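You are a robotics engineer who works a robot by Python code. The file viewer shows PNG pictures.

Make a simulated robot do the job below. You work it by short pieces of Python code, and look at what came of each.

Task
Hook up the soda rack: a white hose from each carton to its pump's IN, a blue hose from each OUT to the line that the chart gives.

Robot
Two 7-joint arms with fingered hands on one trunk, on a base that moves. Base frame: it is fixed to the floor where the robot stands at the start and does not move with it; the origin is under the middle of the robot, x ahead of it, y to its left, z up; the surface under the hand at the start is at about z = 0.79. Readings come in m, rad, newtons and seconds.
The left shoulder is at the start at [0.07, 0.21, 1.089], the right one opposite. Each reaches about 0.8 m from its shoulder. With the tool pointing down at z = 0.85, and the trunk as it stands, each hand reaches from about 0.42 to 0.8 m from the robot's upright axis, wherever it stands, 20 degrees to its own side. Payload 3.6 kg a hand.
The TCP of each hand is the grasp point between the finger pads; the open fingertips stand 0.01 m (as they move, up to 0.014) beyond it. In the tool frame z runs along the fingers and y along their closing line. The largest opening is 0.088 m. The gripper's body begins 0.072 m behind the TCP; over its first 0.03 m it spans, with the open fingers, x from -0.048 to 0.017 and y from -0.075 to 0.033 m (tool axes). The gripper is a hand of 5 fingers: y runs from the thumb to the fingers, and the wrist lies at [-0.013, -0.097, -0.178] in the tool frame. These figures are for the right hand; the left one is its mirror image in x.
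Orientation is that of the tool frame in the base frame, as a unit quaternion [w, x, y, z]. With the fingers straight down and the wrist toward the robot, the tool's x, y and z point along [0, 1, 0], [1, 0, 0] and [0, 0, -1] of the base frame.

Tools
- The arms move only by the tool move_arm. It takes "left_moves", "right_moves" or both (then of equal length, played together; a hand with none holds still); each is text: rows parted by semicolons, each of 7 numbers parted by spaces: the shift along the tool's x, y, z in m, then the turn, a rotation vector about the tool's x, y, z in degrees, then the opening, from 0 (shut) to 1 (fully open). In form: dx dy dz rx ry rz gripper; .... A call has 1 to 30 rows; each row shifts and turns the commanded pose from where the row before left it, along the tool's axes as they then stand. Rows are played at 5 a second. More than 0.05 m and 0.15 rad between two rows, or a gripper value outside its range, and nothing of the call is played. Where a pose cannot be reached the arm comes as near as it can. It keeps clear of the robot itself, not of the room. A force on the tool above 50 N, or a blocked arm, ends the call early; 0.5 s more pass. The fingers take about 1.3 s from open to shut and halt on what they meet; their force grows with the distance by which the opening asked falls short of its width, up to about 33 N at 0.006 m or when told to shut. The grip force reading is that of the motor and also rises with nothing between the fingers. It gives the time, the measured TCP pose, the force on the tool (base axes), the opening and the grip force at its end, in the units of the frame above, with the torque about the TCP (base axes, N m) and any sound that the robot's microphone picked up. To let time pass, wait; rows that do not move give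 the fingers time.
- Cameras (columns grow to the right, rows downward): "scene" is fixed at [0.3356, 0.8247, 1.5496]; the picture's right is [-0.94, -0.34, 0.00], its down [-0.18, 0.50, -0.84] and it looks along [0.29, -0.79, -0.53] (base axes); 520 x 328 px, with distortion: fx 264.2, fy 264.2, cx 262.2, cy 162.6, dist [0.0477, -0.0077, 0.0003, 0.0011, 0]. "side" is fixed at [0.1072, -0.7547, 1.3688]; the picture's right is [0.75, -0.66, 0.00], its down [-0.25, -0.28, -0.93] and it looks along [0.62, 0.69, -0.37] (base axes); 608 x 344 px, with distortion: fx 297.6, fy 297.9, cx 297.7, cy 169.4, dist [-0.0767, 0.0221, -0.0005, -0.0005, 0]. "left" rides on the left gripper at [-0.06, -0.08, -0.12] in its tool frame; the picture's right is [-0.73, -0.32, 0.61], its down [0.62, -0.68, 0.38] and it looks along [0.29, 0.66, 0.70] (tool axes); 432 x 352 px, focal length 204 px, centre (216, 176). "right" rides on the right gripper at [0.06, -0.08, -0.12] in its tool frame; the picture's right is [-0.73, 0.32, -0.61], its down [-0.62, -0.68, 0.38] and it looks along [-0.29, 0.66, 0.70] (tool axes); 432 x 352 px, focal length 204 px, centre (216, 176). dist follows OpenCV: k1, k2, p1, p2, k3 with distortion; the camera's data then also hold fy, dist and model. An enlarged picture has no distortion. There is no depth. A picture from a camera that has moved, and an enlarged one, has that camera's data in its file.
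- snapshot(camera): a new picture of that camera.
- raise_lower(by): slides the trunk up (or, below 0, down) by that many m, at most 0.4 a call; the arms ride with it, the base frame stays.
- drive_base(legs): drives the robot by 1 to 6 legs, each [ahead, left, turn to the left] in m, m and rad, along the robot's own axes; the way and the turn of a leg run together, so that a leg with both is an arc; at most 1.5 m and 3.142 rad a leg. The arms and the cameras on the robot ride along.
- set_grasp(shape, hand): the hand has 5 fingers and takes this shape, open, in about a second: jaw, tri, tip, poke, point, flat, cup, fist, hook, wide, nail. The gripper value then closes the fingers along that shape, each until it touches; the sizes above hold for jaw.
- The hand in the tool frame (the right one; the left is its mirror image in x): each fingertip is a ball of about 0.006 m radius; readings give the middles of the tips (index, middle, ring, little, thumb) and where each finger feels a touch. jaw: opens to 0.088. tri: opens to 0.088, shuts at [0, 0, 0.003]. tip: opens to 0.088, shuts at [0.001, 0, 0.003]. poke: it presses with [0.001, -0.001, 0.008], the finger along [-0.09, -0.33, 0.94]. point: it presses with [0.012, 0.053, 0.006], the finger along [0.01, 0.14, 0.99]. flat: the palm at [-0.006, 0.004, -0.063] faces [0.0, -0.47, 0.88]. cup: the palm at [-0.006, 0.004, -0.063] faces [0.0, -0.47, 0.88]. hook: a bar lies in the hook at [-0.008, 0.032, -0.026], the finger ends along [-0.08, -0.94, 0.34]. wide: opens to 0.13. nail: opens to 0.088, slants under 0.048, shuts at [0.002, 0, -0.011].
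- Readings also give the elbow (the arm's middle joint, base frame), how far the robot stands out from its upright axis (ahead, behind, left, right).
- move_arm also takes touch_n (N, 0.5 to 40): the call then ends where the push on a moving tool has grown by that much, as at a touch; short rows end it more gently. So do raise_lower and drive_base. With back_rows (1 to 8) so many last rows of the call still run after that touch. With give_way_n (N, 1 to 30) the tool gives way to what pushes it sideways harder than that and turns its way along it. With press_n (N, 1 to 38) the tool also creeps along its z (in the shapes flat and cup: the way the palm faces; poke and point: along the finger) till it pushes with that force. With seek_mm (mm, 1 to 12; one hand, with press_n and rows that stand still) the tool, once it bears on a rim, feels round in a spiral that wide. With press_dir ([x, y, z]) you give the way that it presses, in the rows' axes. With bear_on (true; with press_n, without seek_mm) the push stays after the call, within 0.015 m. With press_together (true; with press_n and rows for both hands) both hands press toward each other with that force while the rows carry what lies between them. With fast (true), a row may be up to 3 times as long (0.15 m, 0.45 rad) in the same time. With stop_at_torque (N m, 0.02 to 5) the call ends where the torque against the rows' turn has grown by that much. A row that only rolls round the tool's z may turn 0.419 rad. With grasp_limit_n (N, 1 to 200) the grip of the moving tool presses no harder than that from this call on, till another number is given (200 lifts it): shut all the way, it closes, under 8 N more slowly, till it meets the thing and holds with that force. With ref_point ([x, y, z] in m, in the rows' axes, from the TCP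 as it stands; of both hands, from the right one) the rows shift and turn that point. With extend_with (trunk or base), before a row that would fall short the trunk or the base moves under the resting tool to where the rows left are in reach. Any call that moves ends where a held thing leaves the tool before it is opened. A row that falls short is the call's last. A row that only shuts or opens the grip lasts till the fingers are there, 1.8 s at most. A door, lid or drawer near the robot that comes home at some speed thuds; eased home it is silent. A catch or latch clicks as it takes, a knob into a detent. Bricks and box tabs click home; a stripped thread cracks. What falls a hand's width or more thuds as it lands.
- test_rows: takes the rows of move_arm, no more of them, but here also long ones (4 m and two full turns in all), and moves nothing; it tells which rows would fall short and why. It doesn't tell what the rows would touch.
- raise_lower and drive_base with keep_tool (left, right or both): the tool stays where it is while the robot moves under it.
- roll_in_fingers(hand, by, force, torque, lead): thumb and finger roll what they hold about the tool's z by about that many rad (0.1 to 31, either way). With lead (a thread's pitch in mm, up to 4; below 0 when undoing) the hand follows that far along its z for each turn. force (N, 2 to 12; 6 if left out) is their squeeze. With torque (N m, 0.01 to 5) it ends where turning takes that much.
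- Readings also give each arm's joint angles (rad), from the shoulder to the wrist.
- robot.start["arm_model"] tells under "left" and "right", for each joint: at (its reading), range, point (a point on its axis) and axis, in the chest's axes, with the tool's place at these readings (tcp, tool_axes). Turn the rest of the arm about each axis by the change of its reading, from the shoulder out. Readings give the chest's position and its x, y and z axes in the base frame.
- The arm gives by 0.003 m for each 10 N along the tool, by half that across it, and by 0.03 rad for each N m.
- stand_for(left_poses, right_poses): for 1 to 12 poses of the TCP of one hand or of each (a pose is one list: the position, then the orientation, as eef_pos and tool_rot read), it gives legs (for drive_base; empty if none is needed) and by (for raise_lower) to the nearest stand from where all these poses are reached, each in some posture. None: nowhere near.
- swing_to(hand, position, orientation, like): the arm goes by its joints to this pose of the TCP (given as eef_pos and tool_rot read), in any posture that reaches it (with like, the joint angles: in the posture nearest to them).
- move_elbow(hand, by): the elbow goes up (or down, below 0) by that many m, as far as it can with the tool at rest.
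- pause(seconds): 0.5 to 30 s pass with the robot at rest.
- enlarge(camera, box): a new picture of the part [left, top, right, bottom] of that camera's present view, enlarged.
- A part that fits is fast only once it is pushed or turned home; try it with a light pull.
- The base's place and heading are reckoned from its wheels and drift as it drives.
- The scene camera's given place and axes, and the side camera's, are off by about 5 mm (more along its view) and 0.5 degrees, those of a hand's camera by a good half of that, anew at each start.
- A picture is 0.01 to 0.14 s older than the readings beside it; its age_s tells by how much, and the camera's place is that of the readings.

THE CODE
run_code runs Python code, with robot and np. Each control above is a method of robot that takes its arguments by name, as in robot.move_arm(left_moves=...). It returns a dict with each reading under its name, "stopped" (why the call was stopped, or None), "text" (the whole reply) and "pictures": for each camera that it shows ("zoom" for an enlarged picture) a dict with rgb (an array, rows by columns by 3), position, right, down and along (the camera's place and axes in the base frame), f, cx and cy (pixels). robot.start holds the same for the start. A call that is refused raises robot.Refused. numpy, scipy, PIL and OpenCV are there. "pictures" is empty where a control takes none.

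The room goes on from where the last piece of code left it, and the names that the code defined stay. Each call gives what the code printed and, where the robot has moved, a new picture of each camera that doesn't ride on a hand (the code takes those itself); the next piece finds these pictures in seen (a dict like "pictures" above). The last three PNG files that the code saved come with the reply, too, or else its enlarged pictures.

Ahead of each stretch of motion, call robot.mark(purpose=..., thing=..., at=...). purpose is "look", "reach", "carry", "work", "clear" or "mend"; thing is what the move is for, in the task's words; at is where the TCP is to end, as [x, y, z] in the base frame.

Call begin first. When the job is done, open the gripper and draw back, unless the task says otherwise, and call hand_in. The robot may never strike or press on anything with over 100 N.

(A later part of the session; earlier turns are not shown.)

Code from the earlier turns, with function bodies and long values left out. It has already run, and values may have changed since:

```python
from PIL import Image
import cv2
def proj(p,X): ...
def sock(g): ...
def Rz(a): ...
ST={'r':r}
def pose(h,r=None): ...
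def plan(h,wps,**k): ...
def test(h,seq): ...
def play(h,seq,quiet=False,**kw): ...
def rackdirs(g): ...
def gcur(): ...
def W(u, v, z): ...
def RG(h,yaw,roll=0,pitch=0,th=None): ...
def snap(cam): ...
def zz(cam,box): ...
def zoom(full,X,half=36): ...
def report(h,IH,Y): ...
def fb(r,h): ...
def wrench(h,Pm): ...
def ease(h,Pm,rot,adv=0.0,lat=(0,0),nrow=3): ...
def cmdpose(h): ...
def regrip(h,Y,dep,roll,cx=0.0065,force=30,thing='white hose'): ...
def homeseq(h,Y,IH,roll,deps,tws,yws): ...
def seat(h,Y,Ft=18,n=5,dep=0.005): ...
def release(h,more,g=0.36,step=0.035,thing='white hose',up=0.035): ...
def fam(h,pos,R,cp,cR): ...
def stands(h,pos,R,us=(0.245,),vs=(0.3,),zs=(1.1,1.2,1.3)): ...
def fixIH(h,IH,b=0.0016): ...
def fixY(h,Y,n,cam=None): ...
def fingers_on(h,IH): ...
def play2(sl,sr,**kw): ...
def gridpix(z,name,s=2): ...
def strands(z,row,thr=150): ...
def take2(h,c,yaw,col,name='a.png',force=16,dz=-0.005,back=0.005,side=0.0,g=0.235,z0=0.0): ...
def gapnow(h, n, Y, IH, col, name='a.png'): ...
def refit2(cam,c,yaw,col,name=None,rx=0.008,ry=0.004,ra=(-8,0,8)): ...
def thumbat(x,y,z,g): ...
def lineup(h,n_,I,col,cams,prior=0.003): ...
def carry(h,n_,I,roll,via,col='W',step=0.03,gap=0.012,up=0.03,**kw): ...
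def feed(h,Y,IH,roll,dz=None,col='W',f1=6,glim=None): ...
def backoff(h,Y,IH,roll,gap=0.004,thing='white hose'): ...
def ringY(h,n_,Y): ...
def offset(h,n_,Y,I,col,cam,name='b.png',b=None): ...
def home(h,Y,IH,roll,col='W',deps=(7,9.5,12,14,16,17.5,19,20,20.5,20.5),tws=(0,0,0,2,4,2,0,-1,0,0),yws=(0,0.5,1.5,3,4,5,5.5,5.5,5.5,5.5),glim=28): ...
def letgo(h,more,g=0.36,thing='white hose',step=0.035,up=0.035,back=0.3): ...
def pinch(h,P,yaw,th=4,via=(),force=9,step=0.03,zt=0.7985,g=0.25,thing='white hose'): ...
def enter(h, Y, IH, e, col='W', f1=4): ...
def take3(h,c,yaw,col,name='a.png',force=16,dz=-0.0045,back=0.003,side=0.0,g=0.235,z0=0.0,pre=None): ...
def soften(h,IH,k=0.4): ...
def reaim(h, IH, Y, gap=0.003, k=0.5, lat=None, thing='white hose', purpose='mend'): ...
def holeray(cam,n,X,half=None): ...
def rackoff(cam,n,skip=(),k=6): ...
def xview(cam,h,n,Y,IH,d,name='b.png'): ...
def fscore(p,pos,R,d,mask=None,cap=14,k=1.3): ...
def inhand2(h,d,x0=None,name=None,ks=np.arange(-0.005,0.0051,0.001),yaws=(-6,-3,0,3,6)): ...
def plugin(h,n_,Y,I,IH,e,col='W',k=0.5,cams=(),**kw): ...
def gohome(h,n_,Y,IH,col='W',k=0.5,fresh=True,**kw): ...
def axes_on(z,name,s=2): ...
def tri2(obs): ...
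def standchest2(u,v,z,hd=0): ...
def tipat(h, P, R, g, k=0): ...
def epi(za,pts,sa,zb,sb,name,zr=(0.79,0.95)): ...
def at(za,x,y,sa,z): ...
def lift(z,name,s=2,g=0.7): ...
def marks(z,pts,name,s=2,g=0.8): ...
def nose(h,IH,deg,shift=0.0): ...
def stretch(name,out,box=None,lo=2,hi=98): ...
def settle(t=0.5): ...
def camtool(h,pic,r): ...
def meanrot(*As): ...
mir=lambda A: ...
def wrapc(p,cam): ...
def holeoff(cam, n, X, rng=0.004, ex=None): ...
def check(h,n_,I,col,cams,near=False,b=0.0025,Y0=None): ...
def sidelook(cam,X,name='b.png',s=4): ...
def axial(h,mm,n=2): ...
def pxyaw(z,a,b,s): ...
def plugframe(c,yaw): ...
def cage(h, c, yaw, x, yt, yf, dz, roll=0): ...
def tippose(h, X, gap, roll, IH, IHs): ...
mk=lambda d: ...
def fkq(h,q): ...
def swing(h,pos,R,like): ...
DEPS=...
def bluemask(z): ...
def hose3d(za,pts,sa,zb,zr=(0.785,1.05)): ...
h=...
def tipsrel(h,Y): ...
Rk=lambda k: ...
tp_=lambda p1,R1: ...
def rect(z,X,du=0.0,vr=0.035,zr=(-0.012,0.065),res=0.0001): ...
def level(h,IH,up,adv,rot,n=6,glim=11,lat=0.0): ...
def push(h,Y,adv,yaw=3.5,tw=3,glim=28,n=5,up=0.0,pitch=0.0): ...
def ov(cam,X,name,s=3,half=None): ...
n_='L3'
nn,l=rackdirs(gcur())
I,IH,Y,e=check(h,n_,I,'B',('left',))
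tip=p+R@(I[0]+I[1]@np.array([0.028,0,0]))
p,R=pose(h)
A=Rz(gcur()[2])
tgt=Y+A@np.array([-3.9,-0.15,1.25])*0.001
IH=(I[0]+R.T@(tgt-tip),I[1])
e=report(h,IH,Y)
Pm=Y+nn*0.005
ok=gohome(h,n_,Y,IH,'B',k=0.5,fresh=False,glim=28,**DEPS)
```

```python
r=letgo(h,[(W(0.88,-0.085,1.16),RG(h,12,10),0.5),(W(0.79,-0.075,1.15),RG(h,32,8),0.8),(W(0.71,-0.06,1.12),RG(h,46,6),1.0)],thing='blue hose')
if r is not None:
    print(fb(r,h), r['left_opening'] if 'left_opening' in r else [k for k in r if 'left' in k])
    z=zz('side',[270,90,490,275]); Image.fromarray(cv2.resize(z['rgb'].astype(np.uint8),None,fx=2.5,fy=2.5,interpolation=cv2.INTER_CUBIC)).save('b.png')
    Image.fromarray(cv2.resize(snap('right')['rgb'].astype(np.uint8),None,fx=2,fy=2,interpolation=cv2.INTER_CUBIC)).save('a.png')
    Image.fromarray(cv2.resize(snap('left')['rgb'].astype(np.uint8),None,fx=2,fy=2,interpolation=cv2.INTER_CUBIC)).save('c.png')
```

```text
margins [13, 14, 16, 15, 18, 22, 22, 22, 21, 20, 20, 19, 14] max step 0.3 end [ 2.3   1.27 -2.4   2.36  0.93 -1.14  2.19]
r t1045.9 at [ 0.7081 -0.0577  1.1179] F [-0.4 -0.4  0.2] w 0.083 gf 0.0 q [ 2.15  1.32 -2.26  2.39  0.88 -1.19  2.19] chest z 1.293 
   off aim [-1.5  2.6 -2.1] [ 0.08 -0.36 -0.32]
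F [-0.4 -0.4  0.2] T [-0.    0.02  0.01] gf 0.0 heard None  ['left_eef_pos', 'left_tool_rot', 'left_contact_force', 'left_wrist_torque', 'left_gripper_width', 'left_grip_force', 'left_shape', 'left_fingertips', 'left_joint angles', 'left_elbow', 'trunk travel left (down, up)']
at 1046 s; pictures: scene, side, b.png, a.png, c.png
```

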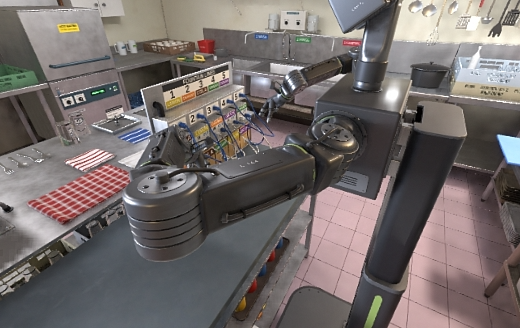

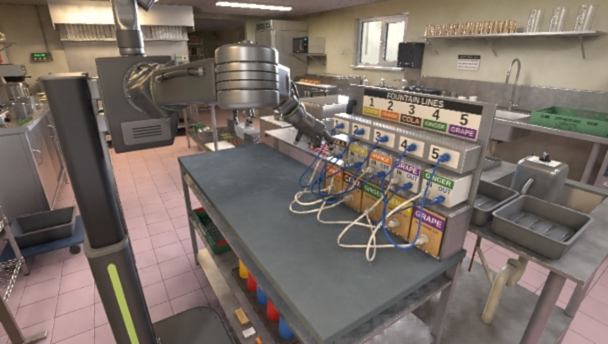

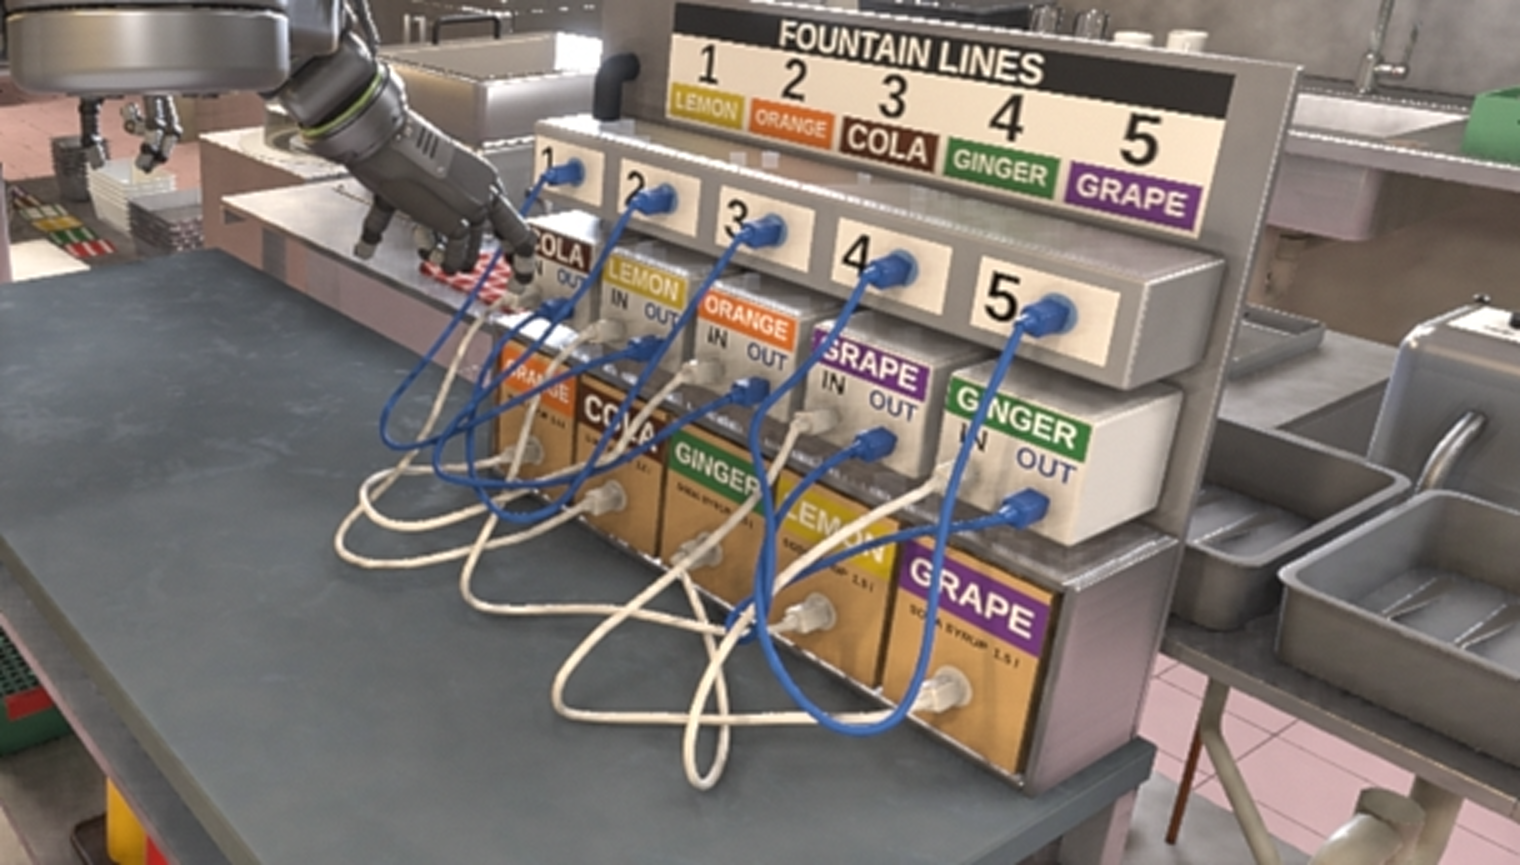

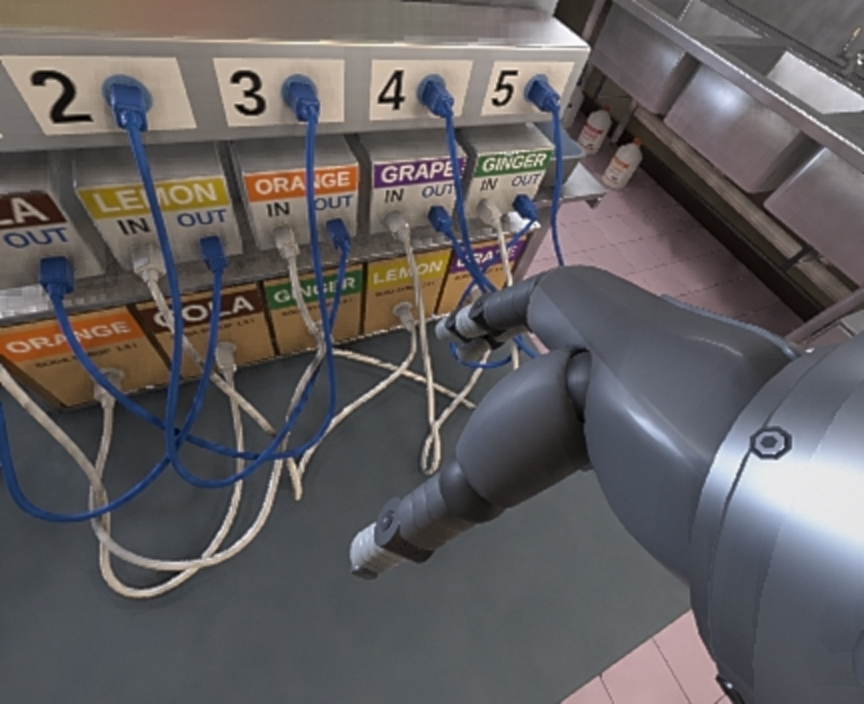

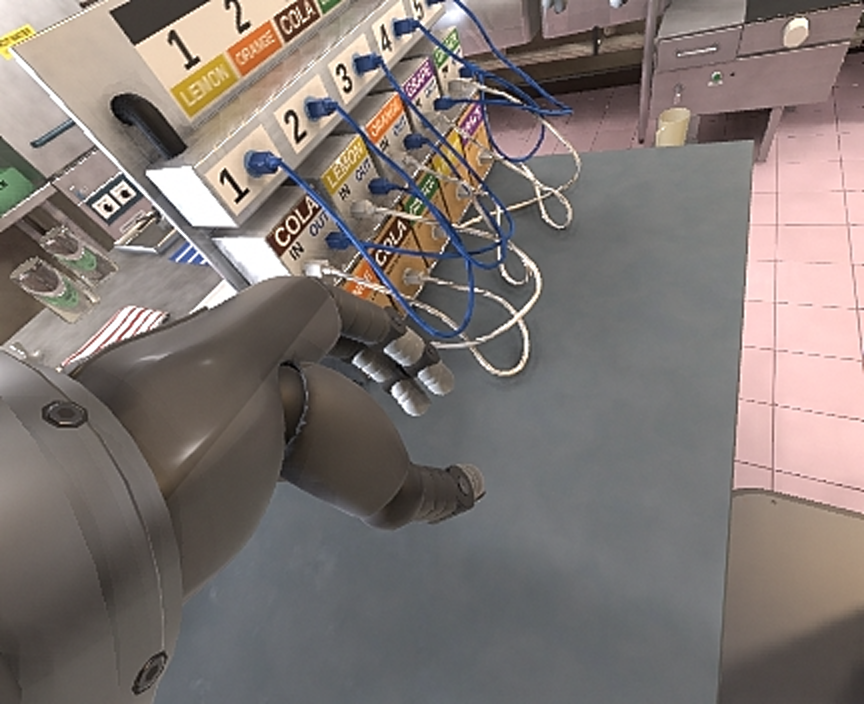

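```python
S=sock(gcur()); nn,l=rackdirs(gcur())
def sheet(cam,name,tw=290,th=210):
    full=snap(cam); rows=[]
    for row in 'LOIC':
        t=[]
        for i in range(1,6):
            Xs=S[row+str(i)]-nn*0.012; q=proj(full,Xs); H_,W_=full['rgb'].shape[:2]
            tile=np.zeros((th,tw,3),np.uint8)
            if (Xs-full['position'])@full['along']>0.05 and 3<q[0]<W_-3 and 3<q[1]<H_-3:
                z=zoom(full,Xs,int(W_/13) if cam in('side','scene') else 36); q=proj(z,Xs); d=(Xs-z['position'])@z['along']; s=(4.2)/(z['f']*0.001/d)
                M=np.array([[s,0,tw/2-s*q[0]],[0,s,th/2-s*q[1]]]); tile=cv2.warpAffine(z['rgb'].astype(np.uint8),M,(tw,th),flags=cv2.INTER_CUBIC)
            tile=np.ascontiguousarray(tile); cv2.putText(tile,row+str(i),(4,20),0,0.7,(255,0,0),2); t.append(tile)
        rows.append(np.hstack(t))
    Image.fromarray(np.vstack(rows)).save(name)
sheet('left','a.png'); sheet('side','b.png'); sheet('right','c.png')
print(ST['r']['left_gripper_width'])
```

```text
0.0314
at 1046 s; pictures: a.png, b.png, c.png
```

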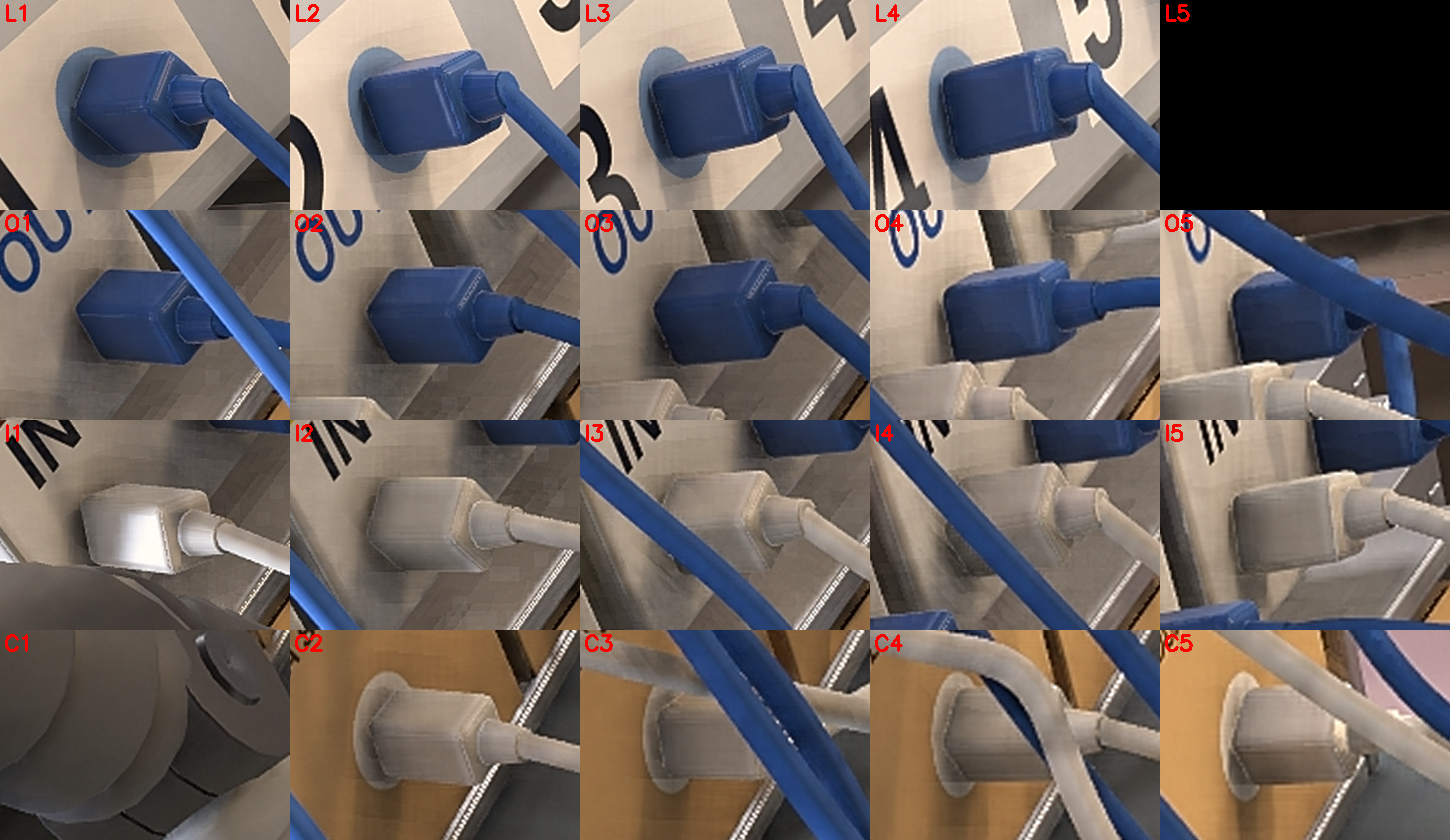

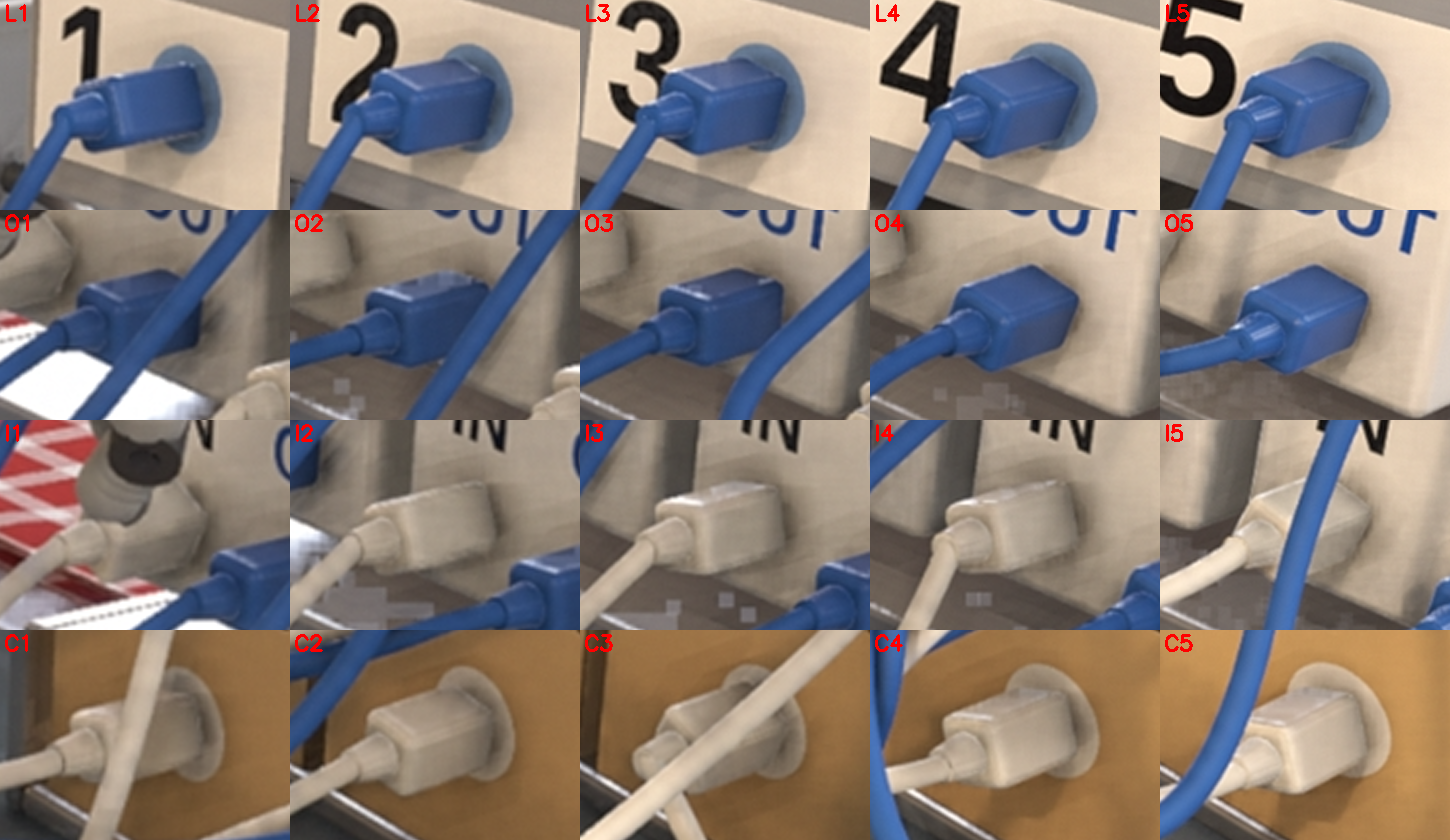

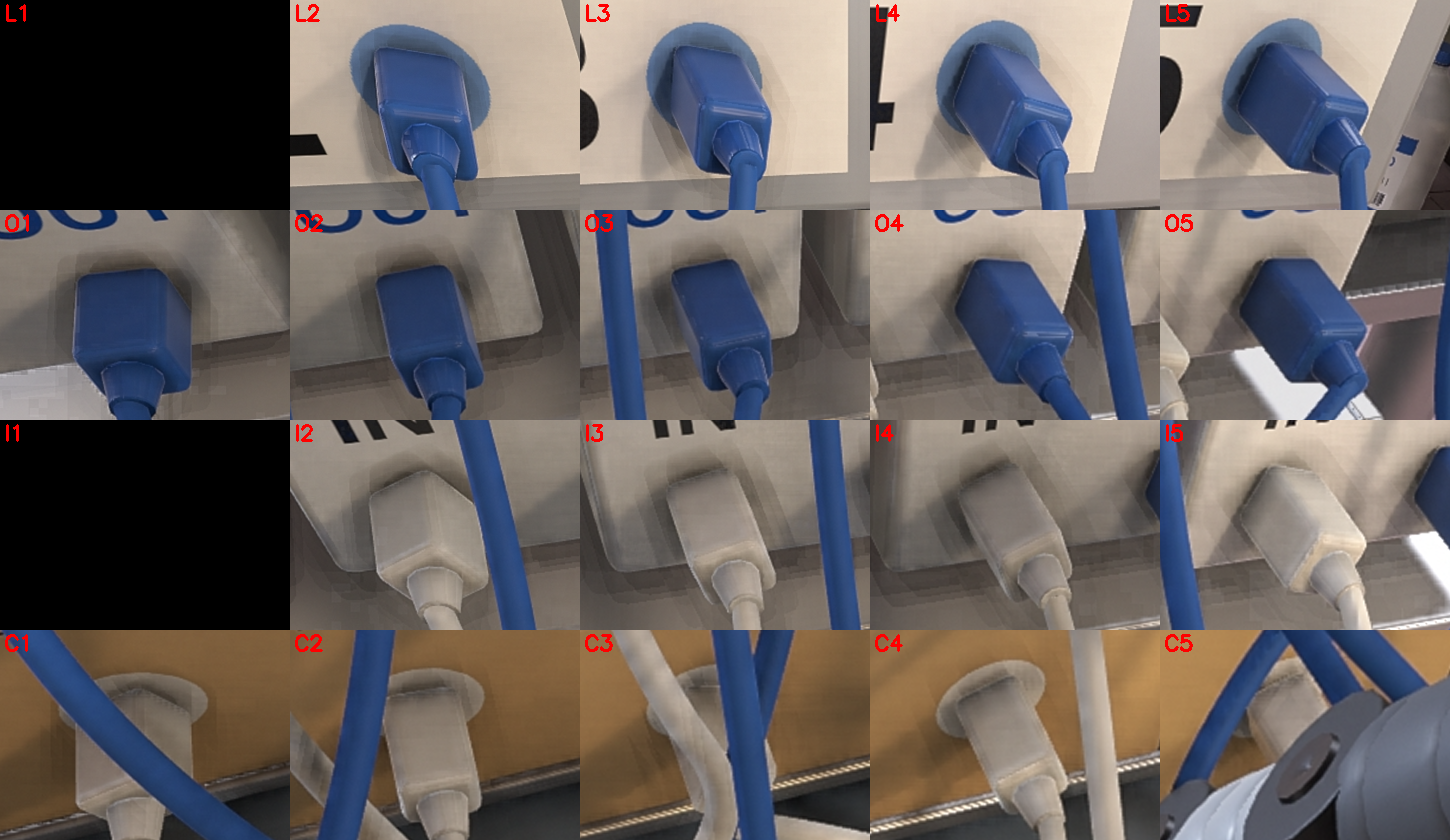

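```python
p,R=pose('left'); tgt=p-nn*0.03+[0,0,0.02]
seq=plan('left',[(tgt,R,1.0)],step=0.008,astep=0.1); t=test('left',seq); print(len(seq),t[:120])
if t.startswith('every'):
    robot.mark(purpose='clear',thing='soda rack',at=tgt.round(3).tolist())
    r=play('left',seq+[seq[-1]]); print(r['left_gripper_width'],r['right_gripper_width'],r.get('heard'))
z=zz('side',[270,90,490,275]); Image.fromarray(cv2.resize(z['rgb'].astype(np.uint8),None,fx=2,fy=2,interpolation=cv2.INTER_CUBIC)).save('b.png')
```

```text
8 every row is in reach
left fingertips at the last pose, as now bent (base frame): [[0.685, 0.242, 1.127], [0.696, 0.251,
l t1047.9 at [0.6379 0.3748 1.1279] F [ 0.4 -0.   0.1] w 0.0822 gf 0.1 q [ 1.86  1.33 -1.91  2.23  1.92 -0.8   0.08] chest z 1.293 
   off aim [0.1 1.  0.4] [-0.07 -0.14  0.03]
0.0822 0.0832 None
at 1048 s; pictures: scene, side, b.png
```

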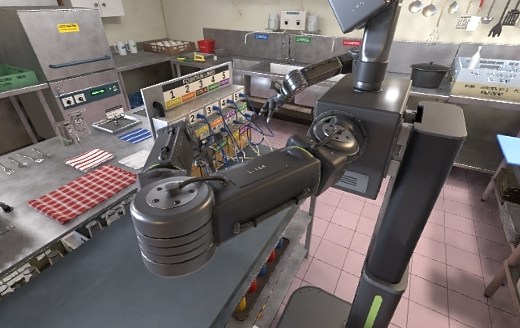

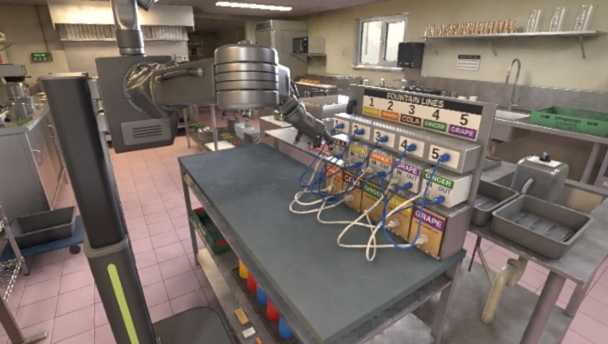

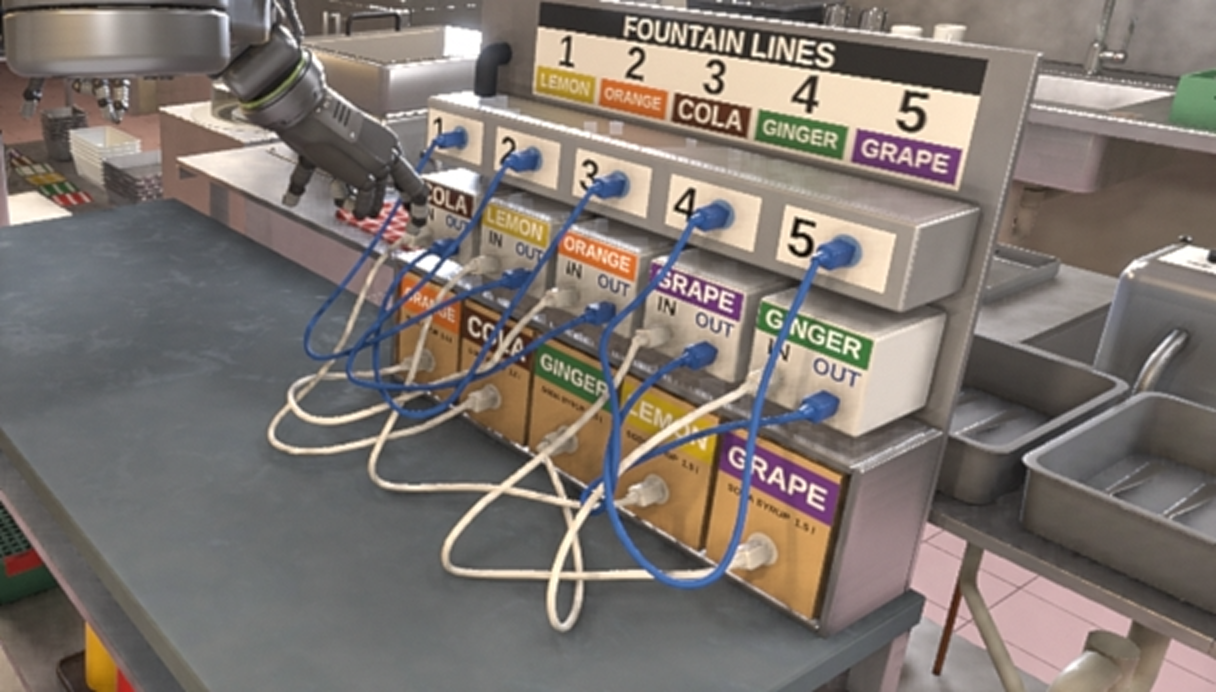

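Request:
hand_in()

```text
Handed in.
```

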